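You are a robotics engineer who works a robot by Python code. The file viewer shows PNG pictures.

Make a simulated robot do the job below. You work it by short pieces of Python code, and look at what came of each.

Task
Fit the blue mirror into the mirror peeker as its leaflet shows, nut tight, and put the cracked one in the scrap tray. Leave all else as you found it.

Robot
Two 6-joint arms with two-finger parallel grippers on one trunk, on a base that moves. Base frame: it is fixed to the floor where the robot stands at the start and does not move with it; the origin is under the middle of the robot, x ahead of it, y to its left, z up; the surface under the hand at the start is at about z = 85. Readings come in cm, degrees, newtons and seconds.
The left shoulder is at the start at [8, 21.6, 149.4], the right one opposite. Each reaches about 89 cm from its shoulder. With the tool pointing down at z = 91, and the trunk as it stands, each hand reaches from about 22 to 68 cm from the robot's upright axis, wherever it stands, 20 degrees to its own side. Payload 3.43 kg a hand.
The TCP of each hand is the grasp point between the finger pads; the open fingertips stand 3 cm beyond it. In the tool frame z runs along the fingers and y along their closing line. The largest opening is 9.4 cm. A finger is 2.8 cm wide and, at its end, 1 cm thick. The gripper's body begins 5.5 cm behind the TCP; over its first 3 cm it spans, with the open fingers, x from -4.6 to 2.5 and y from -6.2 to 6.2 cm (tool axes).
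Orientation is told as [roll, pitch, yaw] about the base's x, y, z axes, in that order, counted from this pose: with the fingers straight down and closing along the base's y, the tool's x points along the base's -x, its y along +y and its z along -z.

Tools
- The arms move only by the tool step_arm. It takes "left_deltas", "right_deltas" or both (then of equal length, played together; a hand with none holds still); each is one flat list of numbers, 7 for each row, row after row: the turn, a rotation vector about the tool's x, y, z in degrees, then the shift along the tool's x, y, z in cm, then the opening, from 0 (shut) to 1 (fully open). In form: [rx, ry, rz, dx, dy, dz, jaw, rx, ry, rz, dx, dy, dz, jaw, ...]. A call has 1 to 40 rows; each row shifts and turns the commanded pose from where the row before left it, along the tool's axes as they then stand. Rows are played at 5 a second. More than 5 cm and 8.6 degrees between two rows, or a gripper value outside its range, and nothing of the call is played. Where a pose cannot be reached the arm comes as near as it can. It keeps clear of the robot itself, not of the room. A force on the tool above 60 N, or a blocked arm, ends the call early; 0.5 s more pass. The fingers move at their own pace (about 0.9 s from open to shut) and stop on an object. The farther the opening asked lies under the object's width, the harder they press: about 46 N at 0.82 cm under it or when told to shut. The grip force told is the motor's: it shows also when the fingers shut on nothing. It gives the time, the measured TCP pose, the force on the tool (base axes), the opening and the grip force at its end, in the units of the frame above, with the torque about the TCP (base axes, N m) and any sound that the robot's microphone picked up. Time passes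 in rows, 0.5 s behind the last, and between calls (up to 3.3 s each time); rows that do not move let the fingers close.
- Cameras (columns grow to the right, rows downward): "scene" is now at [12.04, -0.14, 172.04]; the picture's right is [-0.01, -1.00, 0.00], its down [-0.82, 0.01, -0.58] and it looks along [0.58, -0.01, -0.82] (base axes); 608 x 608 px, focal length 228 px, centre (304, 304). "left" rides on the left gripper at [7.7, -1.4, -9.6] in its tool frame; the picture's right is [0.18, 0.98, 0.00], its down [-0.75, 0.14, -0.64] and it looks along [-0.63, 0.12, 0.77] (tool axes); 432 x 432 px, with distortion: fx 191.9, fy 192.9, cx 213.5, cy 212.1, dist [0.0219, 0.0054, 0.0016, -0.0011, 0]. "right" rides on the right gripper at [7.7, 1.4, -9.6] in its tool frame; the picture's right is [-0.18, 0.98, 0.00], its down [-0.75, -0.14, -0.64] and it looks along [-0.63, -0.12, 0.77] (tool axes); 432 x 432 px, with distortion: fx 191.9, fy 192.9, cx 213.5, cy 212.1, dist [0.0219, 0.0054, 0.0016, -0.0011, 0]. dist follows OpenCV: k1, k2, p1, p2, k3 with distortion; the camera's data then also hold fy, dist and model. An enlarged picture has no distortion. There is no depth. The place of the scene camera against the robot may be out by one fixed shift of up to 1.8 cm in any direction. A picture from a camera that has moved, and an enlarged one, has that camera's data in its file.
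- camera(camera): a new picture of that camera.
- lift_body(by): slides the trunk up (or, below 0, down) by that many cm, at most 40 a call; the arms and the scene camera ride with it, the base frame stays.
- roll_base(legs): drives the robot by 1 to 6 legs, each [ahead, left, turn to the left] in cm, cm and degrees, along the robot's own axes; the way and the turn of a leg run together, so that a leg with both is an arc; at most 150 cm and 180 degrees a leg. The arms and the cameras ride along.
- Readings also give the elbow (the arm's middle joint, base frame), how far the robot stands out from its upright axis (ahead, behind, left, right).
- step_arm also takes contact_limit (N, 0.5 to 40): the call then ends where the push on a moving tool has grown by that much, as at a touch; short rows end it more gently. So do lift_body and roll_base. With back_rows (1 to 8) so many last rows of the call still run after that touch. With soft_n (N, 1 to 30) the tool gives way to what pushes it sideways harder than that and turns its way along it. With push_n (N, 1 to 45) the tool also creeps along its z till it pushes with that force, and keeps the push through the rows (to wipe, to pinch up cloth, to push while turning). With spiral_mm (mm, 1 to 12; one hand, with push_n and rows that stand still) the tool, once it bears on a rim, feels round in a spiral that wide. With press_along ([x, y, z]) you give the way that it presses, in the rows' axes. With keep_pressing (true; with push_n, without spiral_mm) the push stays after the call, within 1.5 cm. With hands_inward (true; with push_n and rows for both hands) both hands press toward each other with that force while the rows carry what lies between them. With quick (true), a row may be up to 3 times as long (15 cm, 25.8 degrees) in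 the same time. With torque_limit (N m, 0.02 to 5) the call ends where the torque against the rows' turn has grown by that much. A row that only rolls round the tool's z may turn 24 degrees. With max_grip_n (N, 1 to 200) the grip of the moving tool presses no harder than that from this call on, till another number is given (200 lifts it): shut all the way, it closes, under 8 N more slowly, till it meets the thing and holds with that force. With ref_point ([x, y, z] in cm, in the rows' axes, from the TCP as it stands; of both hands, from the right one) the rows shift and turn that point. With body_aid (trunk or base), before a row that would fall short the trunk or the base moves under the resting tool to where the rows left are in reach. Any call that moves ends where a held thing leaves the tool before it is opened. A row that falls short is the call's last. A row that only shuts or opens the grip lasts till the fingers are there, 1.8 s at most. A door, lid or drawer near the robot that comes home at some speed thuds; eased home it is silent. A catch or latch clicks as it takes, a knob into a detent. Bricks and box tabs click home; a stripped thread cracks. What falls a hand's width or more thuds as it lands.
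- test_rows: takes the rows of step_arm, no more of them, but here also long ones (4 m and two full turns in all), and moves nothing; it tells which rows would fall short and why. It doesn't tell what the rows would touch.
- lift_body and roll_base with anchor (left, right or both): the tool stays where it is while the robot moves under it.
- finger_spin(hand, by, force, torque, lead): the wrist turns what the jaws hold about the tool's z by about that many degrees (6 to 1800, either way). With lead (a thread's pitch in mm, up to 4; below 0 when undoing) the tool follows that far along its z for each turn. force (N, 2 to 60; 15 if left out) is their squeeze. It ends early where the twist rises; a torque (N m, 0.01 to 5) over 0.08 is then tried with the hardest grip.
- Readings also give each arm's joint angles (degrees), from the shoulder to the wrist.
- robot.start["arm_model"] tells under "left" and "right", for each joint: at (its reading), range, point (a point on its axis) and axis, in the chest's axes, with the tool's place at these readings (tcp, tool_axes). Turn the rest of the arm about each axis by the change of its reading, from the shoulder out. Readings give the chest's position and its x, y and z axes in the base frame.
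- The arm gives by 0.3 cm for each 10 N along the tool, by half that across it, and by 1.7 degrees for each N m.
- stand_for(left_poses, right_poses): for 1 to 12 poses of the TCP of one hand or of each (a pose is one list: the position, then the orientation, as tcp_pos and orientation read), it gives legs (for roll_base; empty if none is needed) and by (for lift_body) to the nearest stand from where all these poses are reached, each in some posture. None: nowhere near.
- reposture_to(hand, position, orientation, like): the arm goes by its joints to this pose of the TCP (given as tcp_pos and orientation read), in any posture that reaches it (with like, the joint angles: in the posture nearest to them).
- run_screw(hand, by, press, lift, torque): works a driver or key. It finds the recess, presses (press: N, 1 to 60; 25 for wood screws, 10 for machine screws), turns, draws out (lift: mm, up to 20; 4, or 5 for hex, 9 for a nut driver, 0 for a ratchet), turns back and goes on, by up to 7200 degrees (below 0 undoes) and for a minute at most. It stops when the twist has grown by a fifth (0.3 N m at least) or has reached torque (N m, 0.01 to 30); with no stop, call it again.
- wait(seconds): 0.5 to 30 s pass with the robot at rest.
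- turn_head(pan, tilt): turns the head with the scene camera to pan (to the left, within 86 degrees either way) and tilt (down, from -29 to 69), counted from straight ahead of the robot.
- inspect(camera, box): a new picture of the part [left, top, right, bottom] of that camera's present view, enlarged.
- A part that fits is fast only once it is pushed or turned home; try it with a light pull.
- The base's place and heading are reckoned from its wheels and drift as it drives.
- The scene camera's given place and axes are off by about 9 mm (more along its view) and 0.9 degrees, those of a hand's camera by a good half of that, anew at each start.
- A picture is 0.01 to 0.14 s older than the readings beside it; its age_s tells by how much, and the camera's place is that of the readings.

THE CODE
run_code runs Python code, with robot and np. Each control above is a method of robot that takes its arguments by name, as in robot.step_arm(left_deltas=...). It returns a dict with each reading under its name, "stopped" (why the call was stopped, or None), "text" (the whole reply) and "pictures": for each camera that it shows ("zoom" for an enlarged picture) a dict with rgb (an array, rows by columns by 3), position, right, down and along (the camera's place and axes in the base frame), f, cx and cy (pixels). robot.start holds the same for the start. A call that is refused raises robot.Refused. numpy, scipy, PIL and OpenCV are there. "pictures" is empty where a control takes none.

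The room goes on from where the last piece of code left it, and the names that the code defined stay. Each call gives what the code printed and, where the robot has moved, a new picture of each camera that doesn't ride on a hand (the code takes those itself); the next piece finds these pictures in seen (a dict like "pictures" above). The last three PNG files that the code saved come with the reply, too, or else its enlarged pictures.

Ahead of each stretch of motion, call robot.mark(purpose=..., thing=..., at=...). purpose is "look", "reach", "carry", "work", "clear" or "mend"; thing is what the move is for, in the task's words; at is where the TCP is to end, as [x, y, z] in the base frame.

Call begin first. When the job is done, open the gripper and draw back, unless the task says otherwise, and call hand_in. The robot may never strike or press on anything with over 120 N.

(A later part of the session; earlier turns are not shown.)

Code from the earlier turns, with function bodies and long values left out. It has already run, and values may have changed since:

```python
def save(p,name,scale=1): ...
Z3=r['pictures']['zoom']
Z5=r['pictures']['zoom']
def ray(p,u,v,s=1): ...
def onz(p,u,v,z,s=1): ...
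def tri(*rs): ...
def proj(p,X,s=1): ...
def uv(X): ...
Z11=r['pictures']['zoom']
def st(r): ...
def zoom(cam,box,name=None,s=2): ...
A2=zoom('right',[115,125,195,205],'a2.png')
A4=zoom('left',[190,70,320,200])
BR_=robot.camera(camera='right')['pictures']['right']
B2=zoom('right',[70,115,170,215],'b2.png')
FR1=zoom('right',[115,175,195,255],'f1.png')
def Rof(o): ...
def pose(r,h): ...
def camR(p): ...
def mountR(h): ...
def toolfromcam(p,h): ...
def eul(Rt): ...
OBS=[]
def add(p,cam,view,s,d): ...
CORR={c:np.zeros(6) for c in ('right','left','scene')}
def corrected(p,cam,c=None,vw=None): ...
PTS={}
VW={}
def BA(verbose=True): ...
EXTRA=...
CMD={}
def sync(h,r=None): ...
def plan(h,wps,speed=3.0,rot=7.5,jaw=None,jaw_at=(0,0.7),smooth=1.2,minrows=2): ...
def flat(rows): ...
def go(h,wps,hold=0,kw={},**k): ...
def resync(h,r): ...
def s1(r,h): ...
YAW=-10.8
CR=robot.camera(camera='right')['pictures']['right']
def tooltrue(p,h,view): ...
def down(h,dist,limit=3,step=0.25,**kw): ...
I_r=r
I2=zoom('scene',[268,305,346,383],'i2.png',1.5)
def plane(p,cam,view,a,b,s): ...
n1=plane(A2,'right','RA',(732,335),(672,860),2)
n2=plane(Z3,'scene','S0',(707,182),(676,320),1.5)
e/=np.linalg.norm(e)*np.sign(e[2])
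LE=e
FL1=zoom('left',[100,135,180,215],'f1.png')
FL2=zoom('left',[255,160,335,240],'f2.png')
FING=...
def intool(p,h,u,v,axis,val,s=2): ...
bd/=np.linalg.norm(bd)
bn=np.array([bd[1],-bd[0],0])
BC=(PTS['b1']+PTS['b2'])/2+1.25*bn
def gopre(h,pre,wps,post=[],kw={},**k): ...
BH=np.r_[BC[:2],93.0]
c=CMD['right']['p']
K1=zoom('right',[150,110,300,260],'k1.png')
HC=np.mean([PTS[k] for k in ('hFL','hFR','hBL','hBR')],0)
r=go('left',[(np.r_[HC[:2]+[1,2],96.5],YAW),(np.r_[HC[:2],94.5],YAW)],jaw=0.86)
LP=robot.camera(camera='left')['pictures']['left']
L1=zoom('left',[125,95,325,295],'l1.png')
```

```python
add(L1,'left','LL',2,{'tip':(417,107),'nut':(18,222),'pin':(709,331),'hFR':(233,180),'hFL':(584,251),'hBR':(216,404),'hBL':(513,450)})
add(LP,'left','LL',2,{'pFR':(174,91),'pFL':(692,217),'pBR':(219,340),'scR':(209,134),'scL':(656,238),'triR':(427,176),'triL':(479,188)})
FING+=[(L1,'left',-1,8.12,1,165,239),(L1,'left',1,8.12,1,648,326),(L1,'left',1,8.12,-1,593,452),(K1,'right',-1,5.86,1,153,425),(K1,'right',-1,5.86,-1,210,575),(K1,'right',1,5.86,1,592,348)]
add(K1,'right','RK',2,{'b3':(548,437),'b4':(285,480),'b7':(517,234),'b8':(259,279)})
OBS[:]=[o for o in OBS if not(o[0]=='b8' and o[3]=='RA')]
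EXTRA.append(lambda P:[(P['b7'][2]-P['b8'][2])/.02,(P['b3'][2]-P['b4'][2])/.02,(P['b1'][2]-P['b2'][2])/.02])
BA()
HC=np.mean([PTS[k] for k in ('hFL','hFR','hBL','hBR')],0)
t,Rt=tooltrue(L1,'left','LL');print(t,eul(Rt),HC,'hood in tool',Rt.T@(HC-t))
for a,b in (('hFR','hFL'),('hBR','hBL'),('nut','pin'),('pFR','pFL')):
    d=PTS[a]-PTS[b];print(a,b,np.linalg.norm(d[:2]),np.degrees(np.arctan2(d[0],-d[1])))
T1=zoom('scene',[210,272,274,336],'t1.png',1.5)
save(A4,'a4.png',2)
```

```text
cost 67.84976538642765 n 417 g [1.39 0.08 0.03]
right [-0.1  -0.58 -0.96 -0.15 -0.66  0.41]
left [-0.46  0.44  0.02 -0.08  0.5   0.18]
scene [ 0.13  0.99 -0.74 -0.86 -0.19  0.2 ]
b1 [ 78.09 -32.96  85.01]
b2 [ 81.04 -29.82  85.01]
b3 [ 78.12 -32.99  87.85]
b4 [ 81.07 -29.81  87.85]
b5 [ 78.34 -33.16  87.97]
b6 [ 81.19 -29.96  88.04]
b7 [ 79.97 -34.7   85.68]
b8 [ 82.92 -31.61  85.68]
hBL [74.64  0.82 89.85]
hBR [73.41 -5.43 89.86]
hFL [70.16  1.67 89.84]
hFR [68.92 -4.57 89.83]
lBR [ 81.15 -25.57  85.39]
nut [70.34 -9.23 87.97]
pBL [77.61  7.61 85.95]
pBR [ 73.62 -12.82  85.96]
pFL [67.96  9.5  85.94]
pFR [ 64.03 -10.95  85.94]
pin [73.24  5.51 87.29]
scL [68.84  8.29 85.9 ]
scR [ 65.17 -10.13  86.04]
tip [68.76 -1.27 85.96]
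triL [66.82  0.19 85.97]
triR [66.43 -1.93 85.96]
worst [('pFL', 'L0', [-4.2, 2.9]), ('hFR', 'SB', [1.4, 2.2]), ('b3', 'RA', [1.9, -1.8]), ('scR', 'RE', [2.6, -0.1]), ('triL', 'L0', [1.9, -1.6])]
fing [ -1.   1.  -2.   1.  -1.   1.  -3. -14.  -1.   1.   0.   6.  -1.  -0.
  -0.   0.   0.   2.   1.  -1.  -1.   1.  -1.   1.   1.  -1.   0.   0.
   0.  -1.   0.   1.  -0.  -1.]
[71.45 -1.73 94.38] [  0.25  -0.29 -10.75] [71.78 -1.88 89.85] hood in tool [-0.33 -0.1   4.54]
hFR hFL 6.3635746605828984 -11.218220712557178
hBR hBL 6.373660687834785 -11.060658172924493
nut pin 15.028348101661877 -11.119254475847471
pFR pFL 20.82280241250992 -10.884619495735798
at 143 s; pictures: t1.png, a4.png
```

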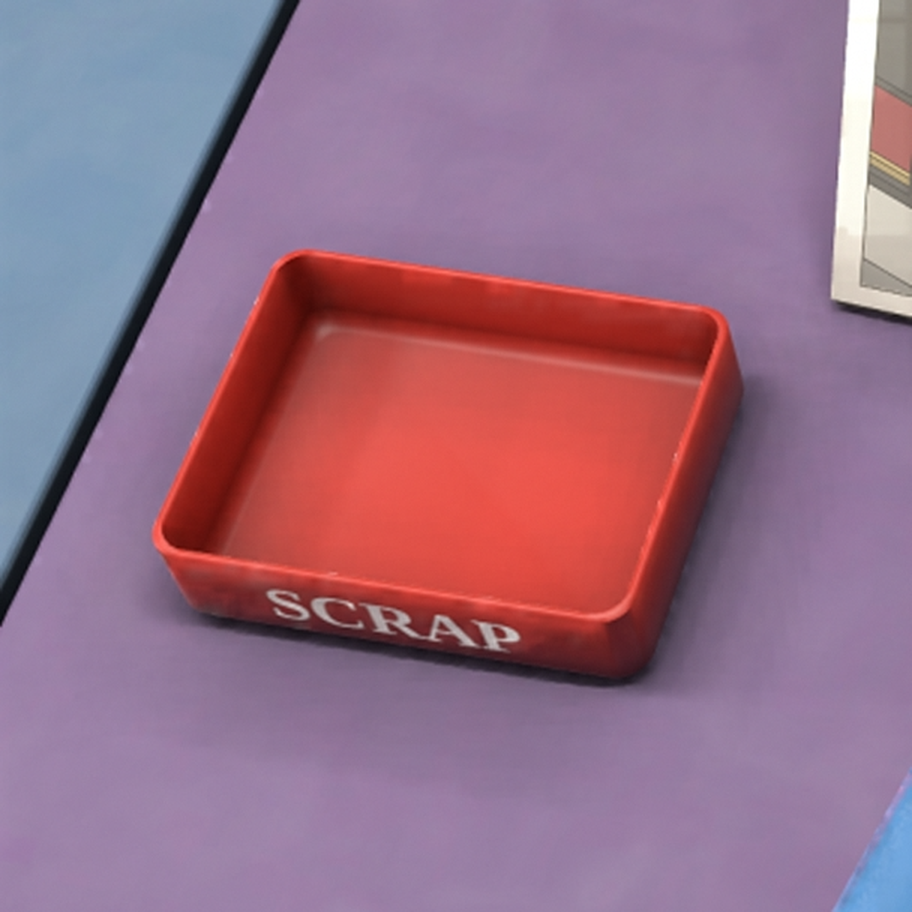

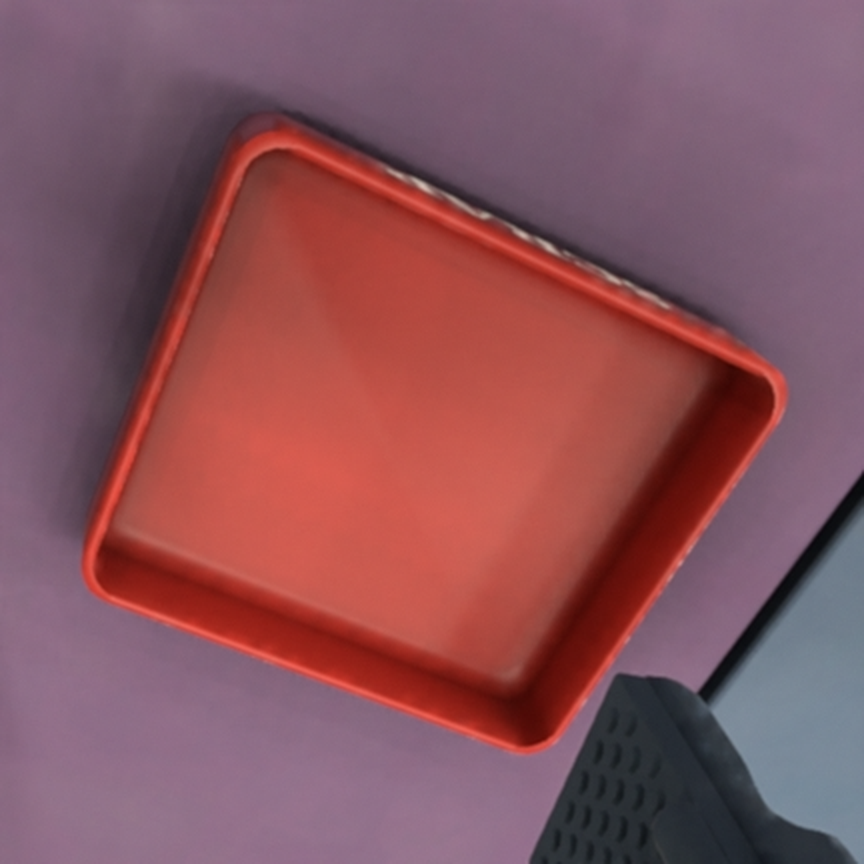

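```python
TR=[tri(ray(corrected(T1,'scene'),*a,1.5),ray(corrected(A4,'left'),*b,2)) for a,b in (((158,545),(782,385)),((622,616),(255,145)),((724,312),(90,587)),((287,253),(540,750)))]
print(TR);TC=np.mean([x[0] for x in TR],0);print(TC)
YAW=-11.0
CMD['left']['p']=np.array([71.5,-1.74,94.42])
HG=np.array([71.78,-1.88,90.2])
r=go('left',[(HG+[0,0,2.5],YAW),(HG,YAW)],speed=1.5,kw=dict(contact_limit=8));s1(r,'left')
M0=zoom('left',[115,105,315,305],'m0.png')
if not r['stopped']:
    r=robot.step_arm(left_deltas=[0]*7,max_grip_n=20);CMD['left']['j']=0.;s1(r,'left');M_r=r
    M1=zoom('left',[115,105,315,305],'m1.png')
```

```text
[(array([82.42, 32.34, 88.13]), [0.0, 0.0]), (array([80.1 , 19.28, 87.72]), [0.02, 0.02]), (array([90.33, 17.38, 87.96]), [0.03, 0.03]), (array([92.76, 30.54, 88.02]), [0.03, 0.03])]
[86.4  24.88 87.96]
left tcp [71.86 -1.96 90.23] cam-tcp [71.81 -1.91 90.07] cmd [71.78 -1.88 90.2 ] [  0.2  -0.2 -10.8] F [ 0.  -0.2  0.6] T [0.01 0.01 0.02] w 8.12 g 0.0 J [-29.8, 20.0, 0.0, 80.5, -0.2, -100.4, 18.9] stopped None
["left joints allow a turn about the tool's z of: [190.0, -150.0]"]
left tcp [71.9  -1.99 90.16] cam-tcp [71.86 -1.95 90.09] cmd [71.78 -1.88 90.2 ] [  0.2  -0.1 -10.8] F [-0.3  1.2  1.4] T [ 0.01  0.   -0.03] w 6.8 g 18.1 J [-29.8, 20.1, 0.0, 80.4, -0.2, -100.4, 18.9] stopped None
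["left joints allow a turn about the tool's z of: [190.0, -150.0]"]
at 147 s; pictures: scene, m0.png, m1.png
```

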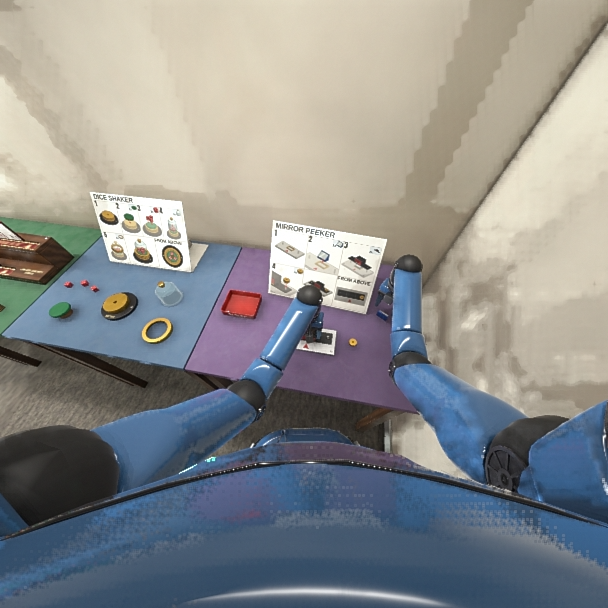

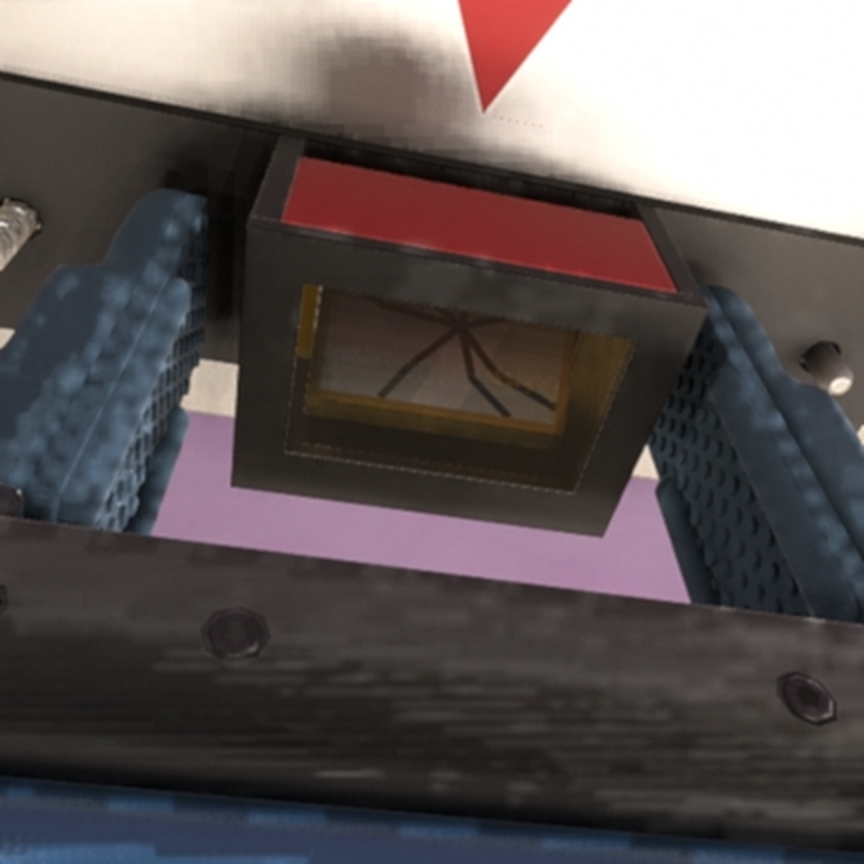

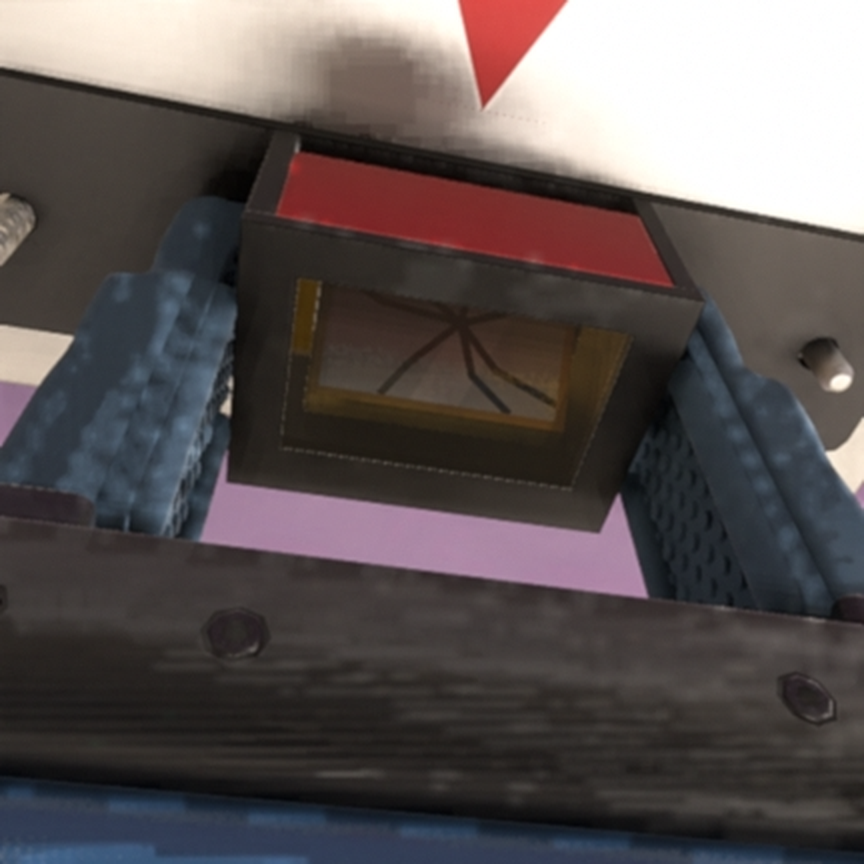

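```python
HOOD0=dict(p=CMD['left']['p'].copy(),t=sync('left',M_r))
HS=np.array([73.8,20.8,89.0])
robot.mark(purpose='carry',thing='hood (lift it off and set it aside)',at=HS.tolist())
r=go('left',[(HG+[0,0,4.4],YAW)],speed=1.0,kw=dict(contact_limit=10));s1(r,'left');N_r=r
N1=zoom('left',[115,105,315,305],'n1.png')
NP=robot.camera(camera='left')['pictures']['left']; save(NP,'l.png',2)
```

```text
left tcp [71.78 -2.02 94.75] cam-tcp [71.98 -2.08 94.71] cmd [71.78 -1.88 94.6 ] [  0.2  -0.2 -10.8] F [-0.4 -1.1 -0.5] T [0.04 0.01 0.01] w 6.79 g 17.4 J [-29.8, 21.0, 0.0, 87.2, -0.3, -108.2, 18.9] stopped None
["left joints allow a turn about the tool's z of: [190.0, -150.0]"]
at 149 s; pictures: scene, n1.png, l.png
```

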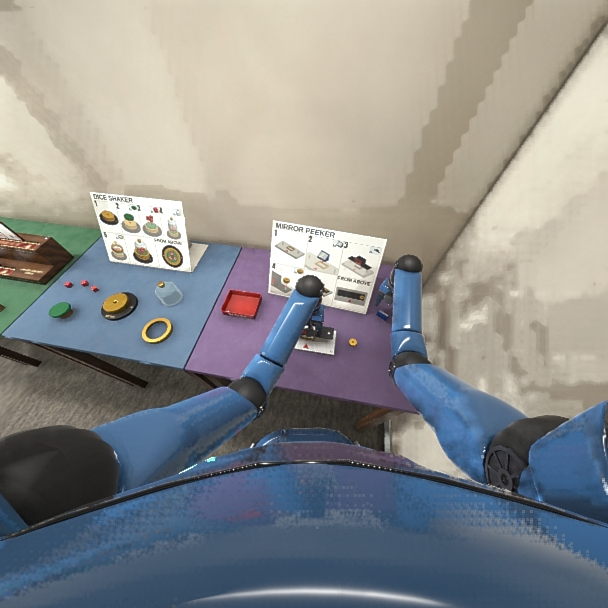

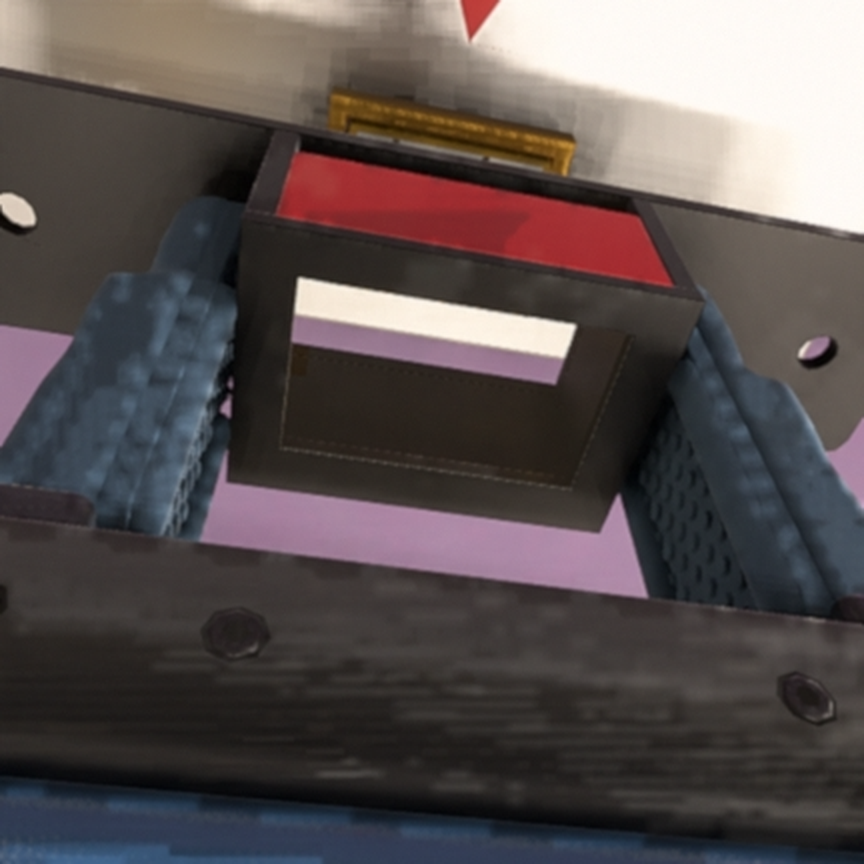

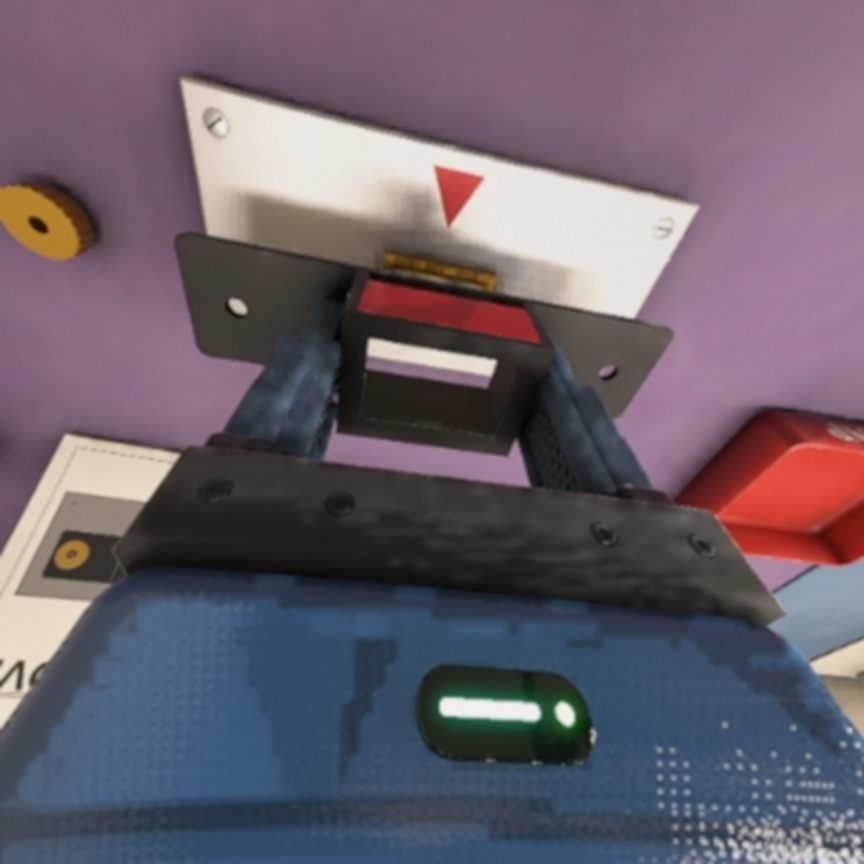

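```python
w=HG+(HS-HG)*0.85;w[2]=94.0
r=go('left',[(w,YAW),(HS+[0,0,0.8],YAW)],speed=2.8)
r=down('left',1.4,3,0.15);s1(r,'left');O_r=r
O1=zoom('left',[115,105,315,305],'o1.png')
O2=zoom('scene',[272,305,342,375],'o2.png',1.5)
```

```text
left tcp [73.93 20.73 89.03] cam-tcp [73.86 20.61 88.95] cmd [73.8  20.8  88.98] [  0.2  -0.1 -10.9] F [0.  0.6 0.6] T [ 0.02 -0.04  0.  ] w 6.79 g 17.4 J [-1.4, 13.0, 0.0, 88.4, -0.2, -101.3, -9.5] stopped stopped in row 10 (left hand): the force on the tool changed by as much as was asked; the commanded pose now lies on the row's line, as far along as the tool got
["left joints allow a turn about the tool's z of: [160.0, -180.0]", "stopped in row 10 (left hand): the force on the tool changed by as much as was asked; the commanded pose now lies on the row's line, as far along as the tool got"]
at 154 s; pictures: scene, o1.png, o2.png
```

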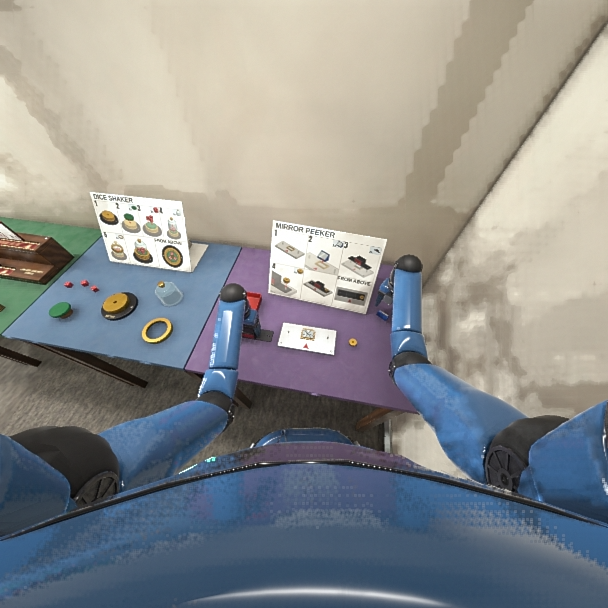

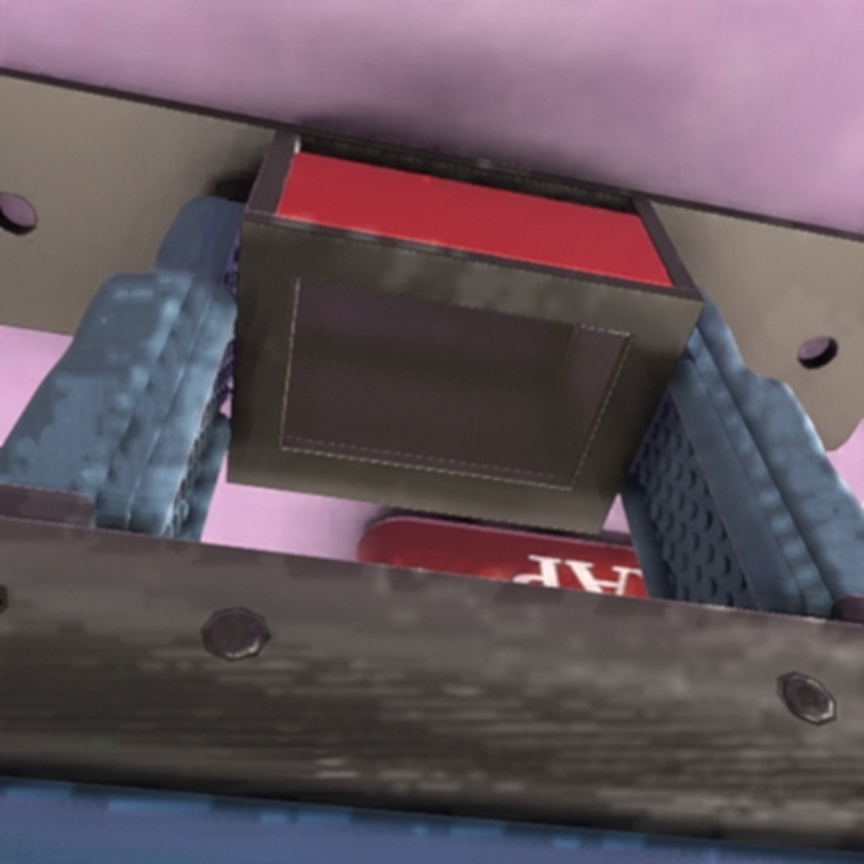

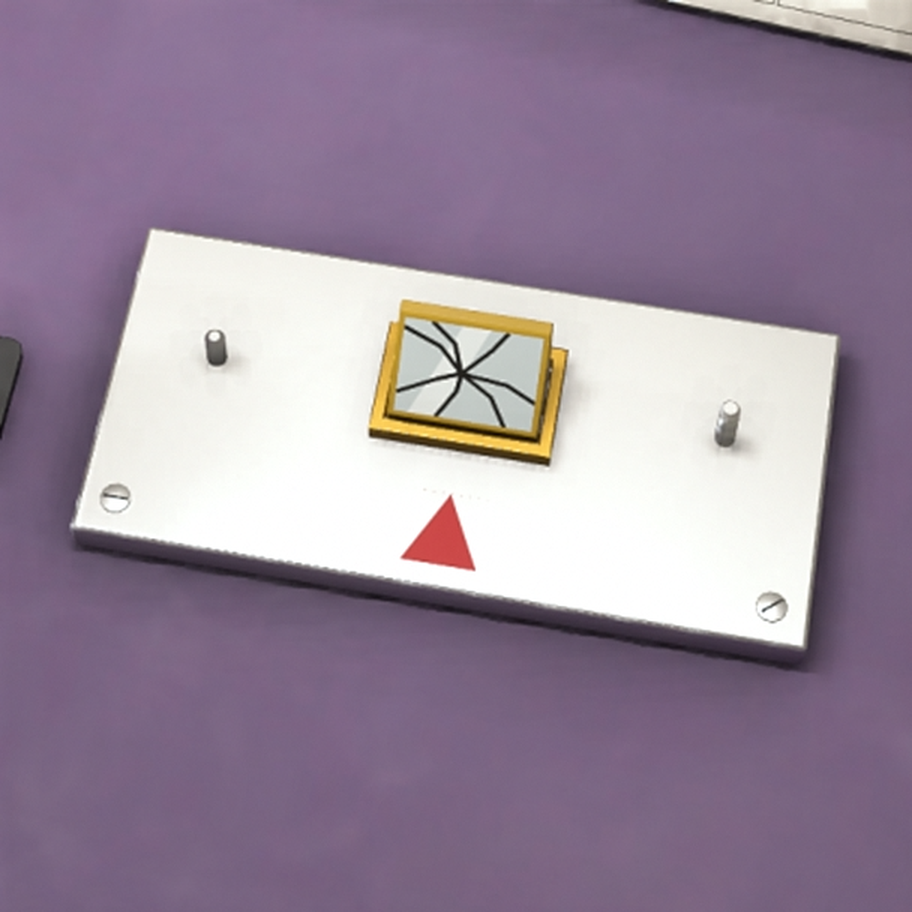

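```python
HOODSET=dict(p=CMD['left']['p'].copy(),t=sync('left',O_r))
q=corrected(O2,'scene',vw=VW['SB'])
print('seat',[onz(q,*a,86.4,1.5) for a in ((369,429),(550,457),(568,349),(389,323))]); print('top',[onz(q,*a,88.9,1.5) for a in ((401,299),(553,322))])
robot.mark(purpose='reach',thing='cracked mirror',at=[71.8,-1.9,89.8])
c=CMD['left']['p']
r=gopre('left',[[0]*6+[0.86]],[(c+[0,0,4.6],YAW),(np.array([71.9,-1.0,93.8]),YAW),(np.array([71.75,-1.88,92.8]),YAW)],jaw=0.62,jaw_at=(0.35,0.8));s1(r,'left');P_r=r
P1=zoom('left',[145,110,295,260],'p1.png')
PP=robot.camera(camera='left')['pictures']['left']; save(PP,'l.png',2)
```

```text
seat [array([70.63,  1.02, 86.4 ]), array([69.66, -4.14, 86.4 ]), array([73.09, -4.81, 86.4 ]), array([74.04,  0.41, 86.4 ])]
top [array([73.49,  0.05, 88.9 ]), array([72.67, -4.27, 88.9 ])]
left tcp [71.88 -1.87 92.87] cam-tcp [71.89 -1.91 92.82] cmd [71.75 -1.88 92.8 ] [ -0.2   0.1 -11.2] F [-0.2 -0.4  0. ] T [ 0.   -0.05  0.05] w 5.84 g 0.1 J [-29.5, 20.6, 0.0, 84.4, 0.2, -105.1, 18.4] stopped None
["left joints allow a turn about the tool's z of: [190.0, -150.0]"]
at 158 s; pictures: scene, p1.png, l.png
```

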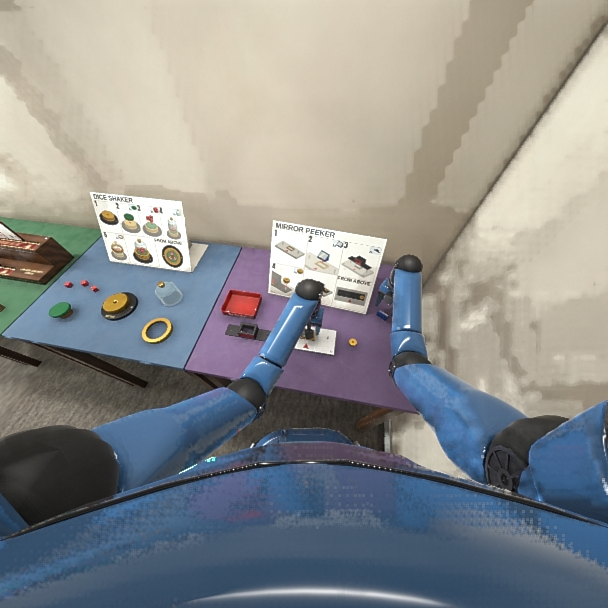

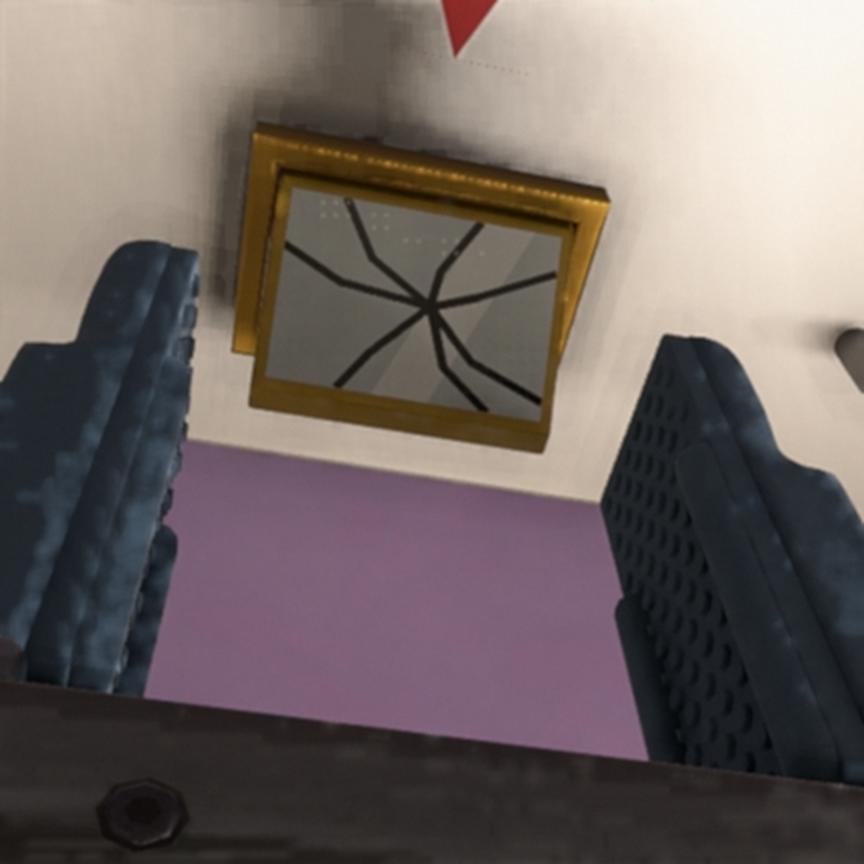

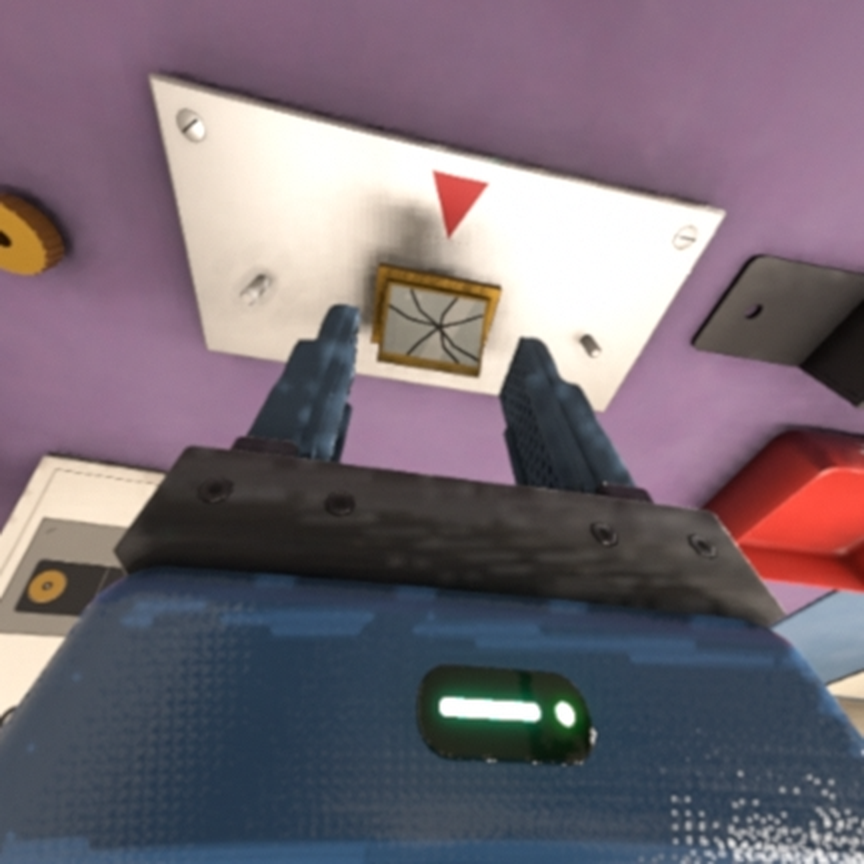

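```python
add(P1,'left','LP',2,{'tip':(455,58),'sFR':(252,133),'sFL':(611,203),'sBR':(232,351),'cTR':(248,406),'cTL':(544,453),'crk':(430,306)})
add(PP,'left','LP',2,{'pFR':(149,73),'pFL':(726,211),'pBR':(207,349),'pBL':(604,412),'scR':(191,125),'scL':(685,237),'triR':(432,170),'triL':(488,183)})
add(O2,'scene','SB',1.5,{'sFL':(369,429),'sFR':(550,457),'sBR':(568,349),'sBL':(389,323),'cTL':(401,299),'cTR':(553,322),'crk':(462,374),'tip':(451,494),'nut':(731,407),'pin':(214,335)})
EXTRA.append(lambda P:[(P[k][2]-P['sFL'][2])/.02 for k in ('sFR','sBR','sBL')])
BA()
t,Rt=tooltrue(P1,'left','LP');print(t,eul(Rt))
for k in ('sFR','sFL','sBR','sBL','cTR','cTL'): print(k,Rt.T@(PTS[k]-t))
for a in ((405,340),(375,350),(360,378),(228,622),(262,600),(275,612)): print(a,intool(FL2,'left',*a,1,4.77),intool(FL2,'left',*a,1,4.55))
```

```text
cost 74.91955234920052 n 483 g [1.38 0.07 0.03]
right [-0.1  -0.58 -0.96 -0.15 -0.64  0.42]
left [-0.46  0.44  0.04 -0.06  0.52  0.16]
scene [ 0.17  1.05 -0.71 -0.83 -0.21  0.21]
b1 [ 78.09 -32.96  85.02]
b2 [ 81.04 -29.82  85.02]
b3 [ 78.12 -32.99  87.85]
b4 [ 81.07 -29.81  87.85]
b5 [ 78.34 -33.15  87.97]
b6 [ 81.19 -29.95  88.04]
b7 [ 79.97 -34.69  85.68]
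b8 [ 82.92 -31.61  85.68]
cTL [73.5   0.04 88.87]
cTR [72.7  -4.29 88.82]
crk [71.57 -1.66 87.96]
hBL [74.63  0.81 89.87]
hBR [73.41 -5.44 89.87]
hFL [70.16  1.66 89.86]
hFR [68.92 -4.58 89.84]
lBR [ 81.15 -25.56  85.4 ]
nut [70.34 -9.24 87.99]
pBL [77.61  7.6  85.97]
pBR [ 73.62 -12.82  85.98]
pFL [67.95  9.48 85.96]
pFR [ 64.02 -10.95  85.96]
pin [73.23  5.49 87.31]
sBL [73.96  0.41 86.57]
sBR [73.   -4.79 86.57]
sFL [70.62  1.04 86.57]
sFR [69.59 -4.16 86.57]
scL [68.82  8.27 85.94]
scR [ 65.17 -10.13  86.05]
tip [68.76 -1.28 85.98]
triL [66.82  0.17 85.99]
triR [66.43 -1.94 85.98]
worst [('pFL', 'L0', [-4.3, 2.7]), ('pFR', 'LP', [-0.1, 3.1]), ('b3', 'RA', [1.9, -1.8]), ('hFR', 'SB', [1.5, 2.1]), ('scR', 'RE', [2.5, -0.2])]
fing [ -0.   1.  -1.   0.  -2.   1.  -4. -15.  -1.   1.   0.   6.  -1.   0.
  -0.  -0.  -1.   2.   1.  -1.  -1.   2.  -1.   1.   1.  -0.   0.   0.
   0.  -1.   0.   1.  -0.  -1.]
[71.91 -1.88 92.77] [ -0.11   0.16 -11.14]
sFR [ 1.82 -2.68  6.21]
sFL [1.82 2.63 6.2 ]
sBR [-1.65 -2.64  6.2 ]
sBL [-1.58  2.65  6.19]
cTR [-1.25 -2.2   3.95]
cTL [-1.2   2.2   3.89]
(405, 340) [1.22 4.77 0.63] [1.42 4.55 0.27]
(375, 350) [0.97 4.77 0.87] [1.18 4.55 0.51]
(360, 378) [0.76 4.77 0.88] [0.97 4.55 0.51]
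(228, 622) [-1.37  4.77  0.9 ] [-1.08  4.55  0.53]
(262, 600) [-0.95  4.77  0.65] [-0.67  4.55  0.29]
(275, 612) [-0.87  4.77  0.44] [-0.6   4.55  0.09]
at 158 s; pictures: none, as the robot has not moved
```

```python
th=np.radians(YAW);U=np.array([np.cos(th),np.sin(th),0]);V=np.array([-np.sin(th),np.cos(th),0])
SC=np.mean([PTS[k] for k in ('sFR','sFL','sBR','sBL')],0);print(SC)
CG=np.r_[(SC+0.35*U)[:2]-[0.08,0],89.95]
r=go('left',[(CG,YAW)],speed=1.5,kw=dict(contact_limit=8));s1(r,'left')
if not r['stopped']:
    r=robot.step_arm(left_deltas=[0]*7,max_grip_n=16);CMD['left']['j']=0.;s1(r,'left');Q_r=r
    Q1=zoom('left',[145,120,295,270],'q1.png')
```

```text
[71.79 -1.88 86.57]
left tcp [72.16 -2.04 89.95] cam-tcp [72.24 -1.92 89.95] cmd [72.06 -1.94 89.95] [ -0.2   0.2 -11.2] F [-0.4  0.8  0.5] T [-0.02 -0.01  0.02] w 5.84 g 0.0 J [-29.3, 20.7, 0.0, 79.2, 0.2, -100.0, 18.2] stopped None
["left joints allow a turn about the tool's z of: [190.0, -150.0]"]
left tcp [72.2  -2.01 89.97] cam-tcp [72.28 -1.89 89.97] cmd [72.06 -1.94 89.95] [ -0.2   0.2 -11.2] F [ 0.1 -0.9 -0.4] T [-0.03  0.    0.01] w 4.35 g 12.2 J [-29.3, 20.8, 0.0, 79.1, 0.3, -100.0, 18.1] stopped None
["left joints allow a turn about the tool's z of: [190.0, -150.0]"]
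at 161 s; pictures: scene, q1.png
```

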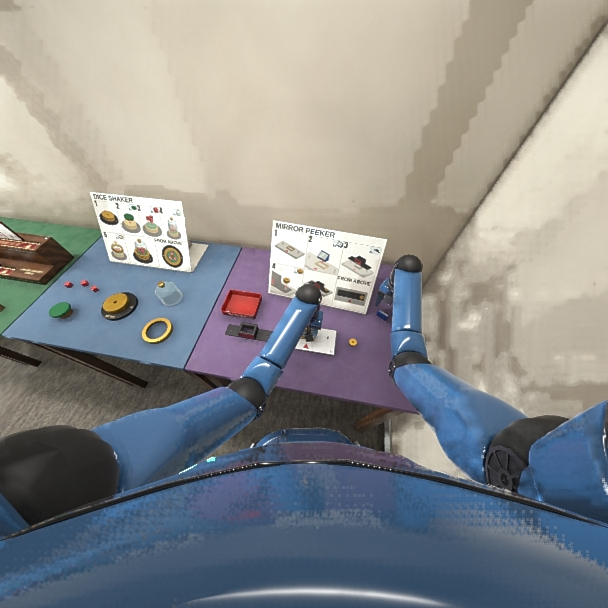

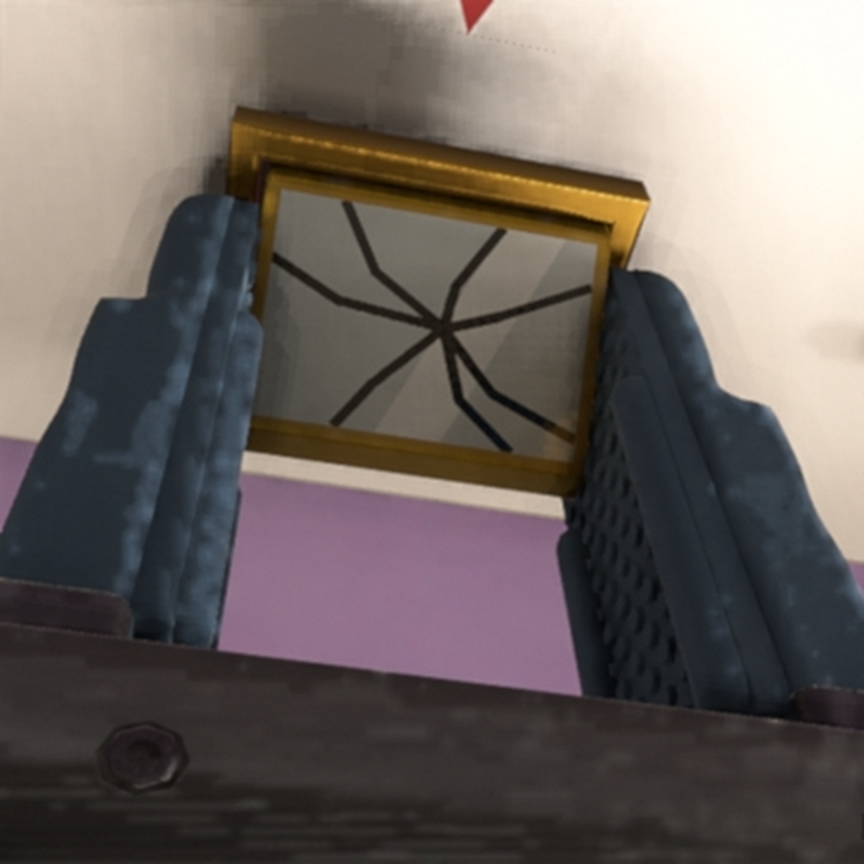

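```python
TP=np.array([85.8,25.0,89.1])
robot.mark(purpose='carry',thing='cracked mirror to the scrap tray',at=TP.tolist())
wps=[(CG+[0,0,4.3],YAW),(TP+[-0.5,-1,5.6],YAW),(TP+[0,0,1.0],YAW)]
rows,_=plan('left',wps,speed=2.8);print(robot.test_rows(left_deltas=flat(rows))['text'],np.array(rows)[:4])
r=go('left',wps,speed=2.8);s1(r,'left')
R1=zoom('left',[145,120,295,270],'r1.png')
if not r['stopped']:
    r=down('left',1.6,3,0.15);s1(r,'left')
R2=robot.camera(camera='left')['pictures']['left']; save(R2,'l.png',2)
R3=zoom('scene',[282,310,332,360],'r3.png',1.5)
```

```text
every row is in reach [[ 0.    0.   -0.   -0.    0.   -0.81  0.  ]
 [ 0.    0.    0.   -0.02  0.07 -2.07  0.  ]
 [ 0.    0.    0.   -0.37  1.29 -1.37  0.  ]
 [ 0.    0.    0.   -0.72  2.51 -0.12  0.  ]]
left tcp [85.81 24.84 90.11] cam-tcp [85.72 24.75 90.03] cmd [85.8 25.  90.1] [ -0.1  -0.2 -11.2] F [-0.7 -0.6  0.1] T [ 0.04  0.   -0.01] w 4.34 g 13.8 J [3.3, 34.9, 0.0, 56.3, 0.2, -91.0, -14.6] stopped None
["left joints allow a turn about the tool's z of: [150.0, -180.0]"]
left tcp [85.87 24.88 89.09] cam-tcp [85.8  24.94 89.07] cmd [85.8  25.   89.08] [ -0.1  -0.2 -11.2] F [-0.7  0.2  0.6] T [ 0.03  0.05 -0.02] w 4.34 g 13.7 J [3.4, 35.2, 0.0, 54.0, 0.2, -89.1, -14.6] stopped stopped in row 8 (left hand): the force on the tool changed by as much as was asked; the commanded pose now lies on the row's line, as far along as the tool got
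["left joints allow a turn about the tool's z of: [150.0, -180.0]", "stopped in row 8 (left hand): the force on the tool changed by as much as was asked; the commanded pose now lies on the row's line, as far along as the tool got"]
at 167 s; pictures: scene, r1.png, l.png, r3.png
```

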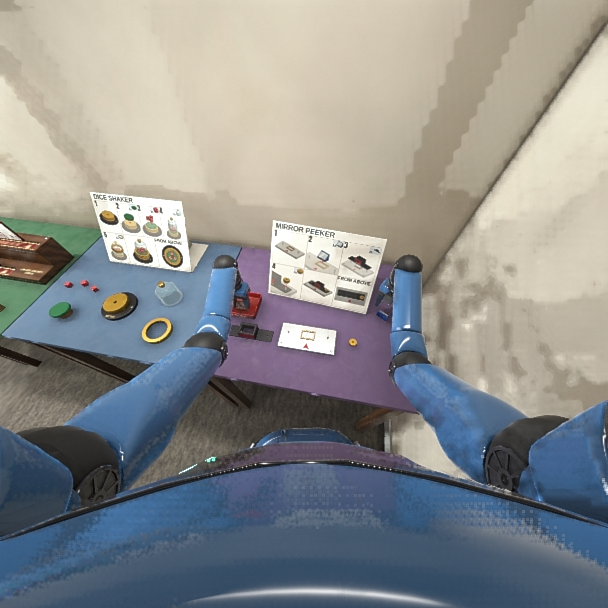

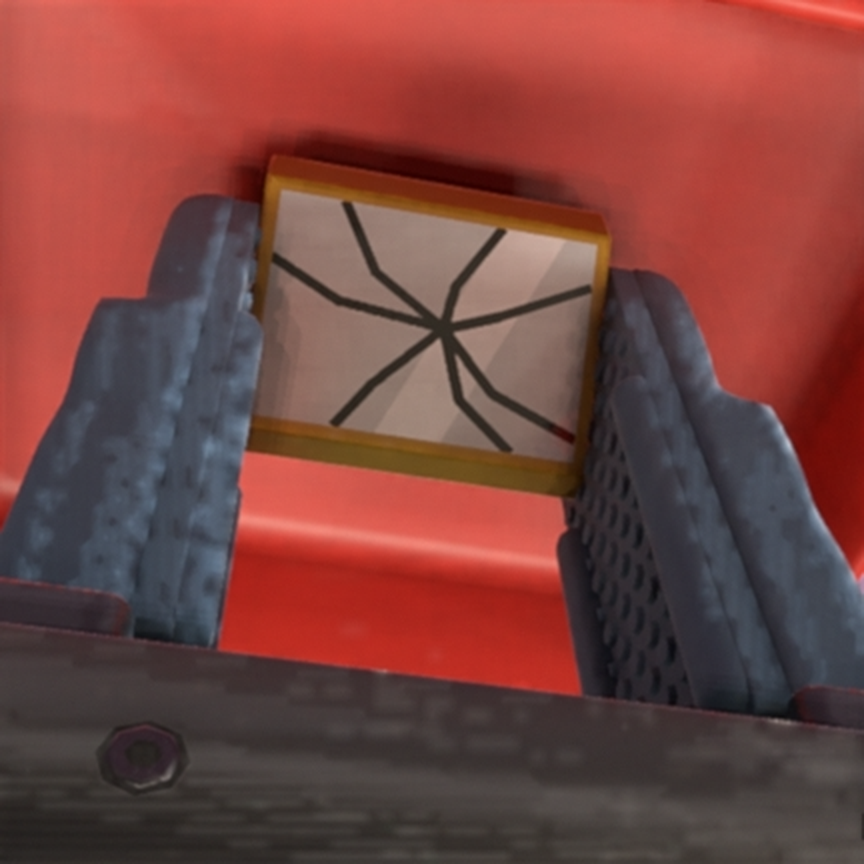

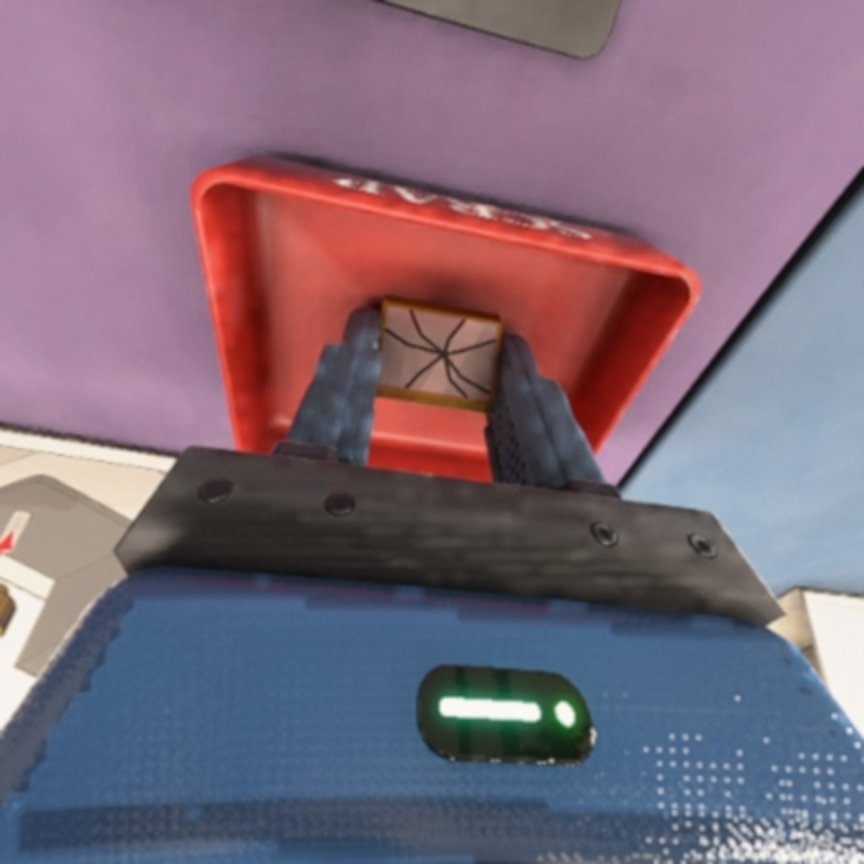

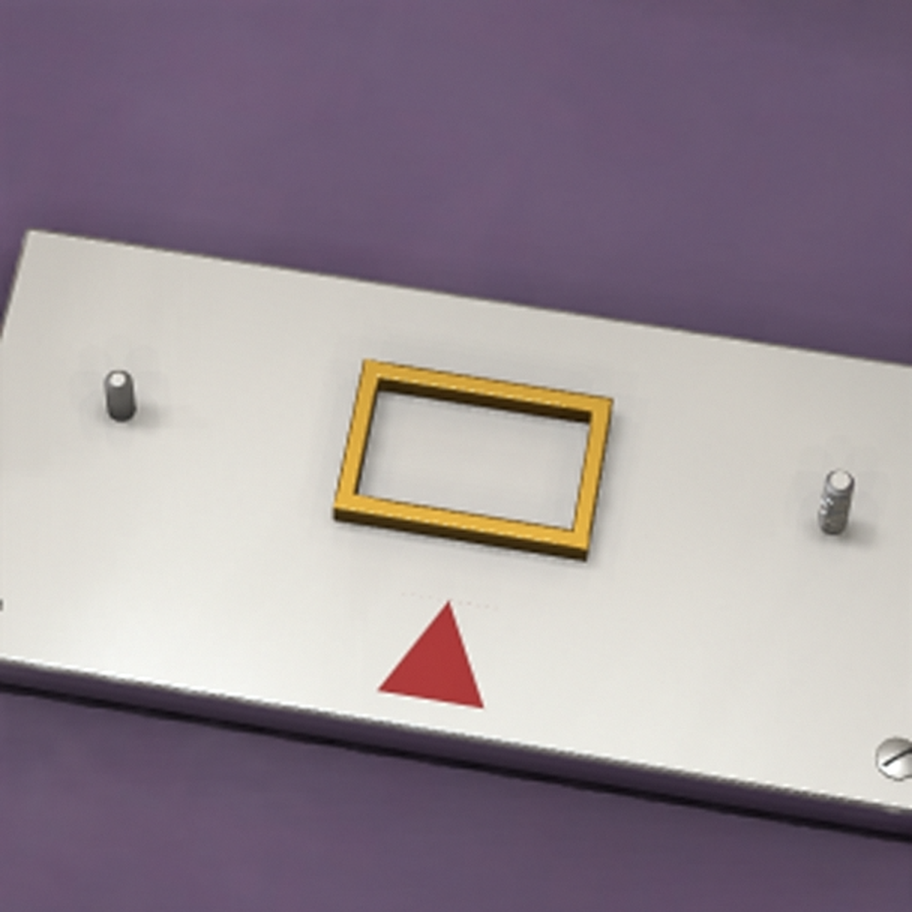

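```python
robot.mark(purpose='clear',thing='cracked mirror; go on to stand over the hood',at=[73.8,20.8,93.6])
c=CMD['left']['p']
r=gopre('left',[[0]*6+[0.62]],[(c+[0,0,4.6],YAW),(np.array([73.8,20.8,93.6]),YAW)],jaw=0.86,jaw_at=(0.4,0.9));s1(r,'left');S_r=r
S1=zoom('left',[115,105,315,305],'s1.png')
t,Rt=tooltrue(K1,'right','RK');print(t,eul(Rt))
for k in ('b1','b2','b3','b4','b7','b8'): print(k,Rt.T@(PTS[k]-t))
m=np.mean([PTS[k] for k in ('b3','b4','b7','b8')],0);print(m)
for a,b in (('b1','b2'),('b3','b4'),('b7','b8')):
    d=PTS[b]-PTS[a];print(np.linalg.norm(d),np.degrees(np.arctan2(d[1],d[0])))
```

```text
left tcp [73.78 20.81 93.66] cam-tcp [73.85 20.69 93.58] cmd [73.8 20.8 93.6] [  0.1   0.  -11.1] F [0.3 0.  0.6] T [-0.03 -0.03  0.  ] w 8.1 g 0.0 J [-1.3, 13.9, 0.0, 95.6, 0.0, -109.4, -9.8] stopped None
["left joints allow a turn about the tool's z of: [160.0, -180.0]"]
[ 80.68 -32.04  92.92] [ -0.05  -0.05 137.07]
b1 [-1.26  2.44  7.9 ]
b2 [-1.24 -1.87  7.9 ]
b3 [-1.22  2.44  5.07]
b4 [-1.23 -1.89  5.07]
b7 [1.29 2.43 7.23]
b8 [ 1.35 -1.84  7.24]
[ 80.52 -32.28  86.76]
4.309296348147001 46.82518373605725
4.333139558785424 47.219074046321396
4.269135497934887 46.30554198232133
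at 170 s; pictures: scene, s1.png
```

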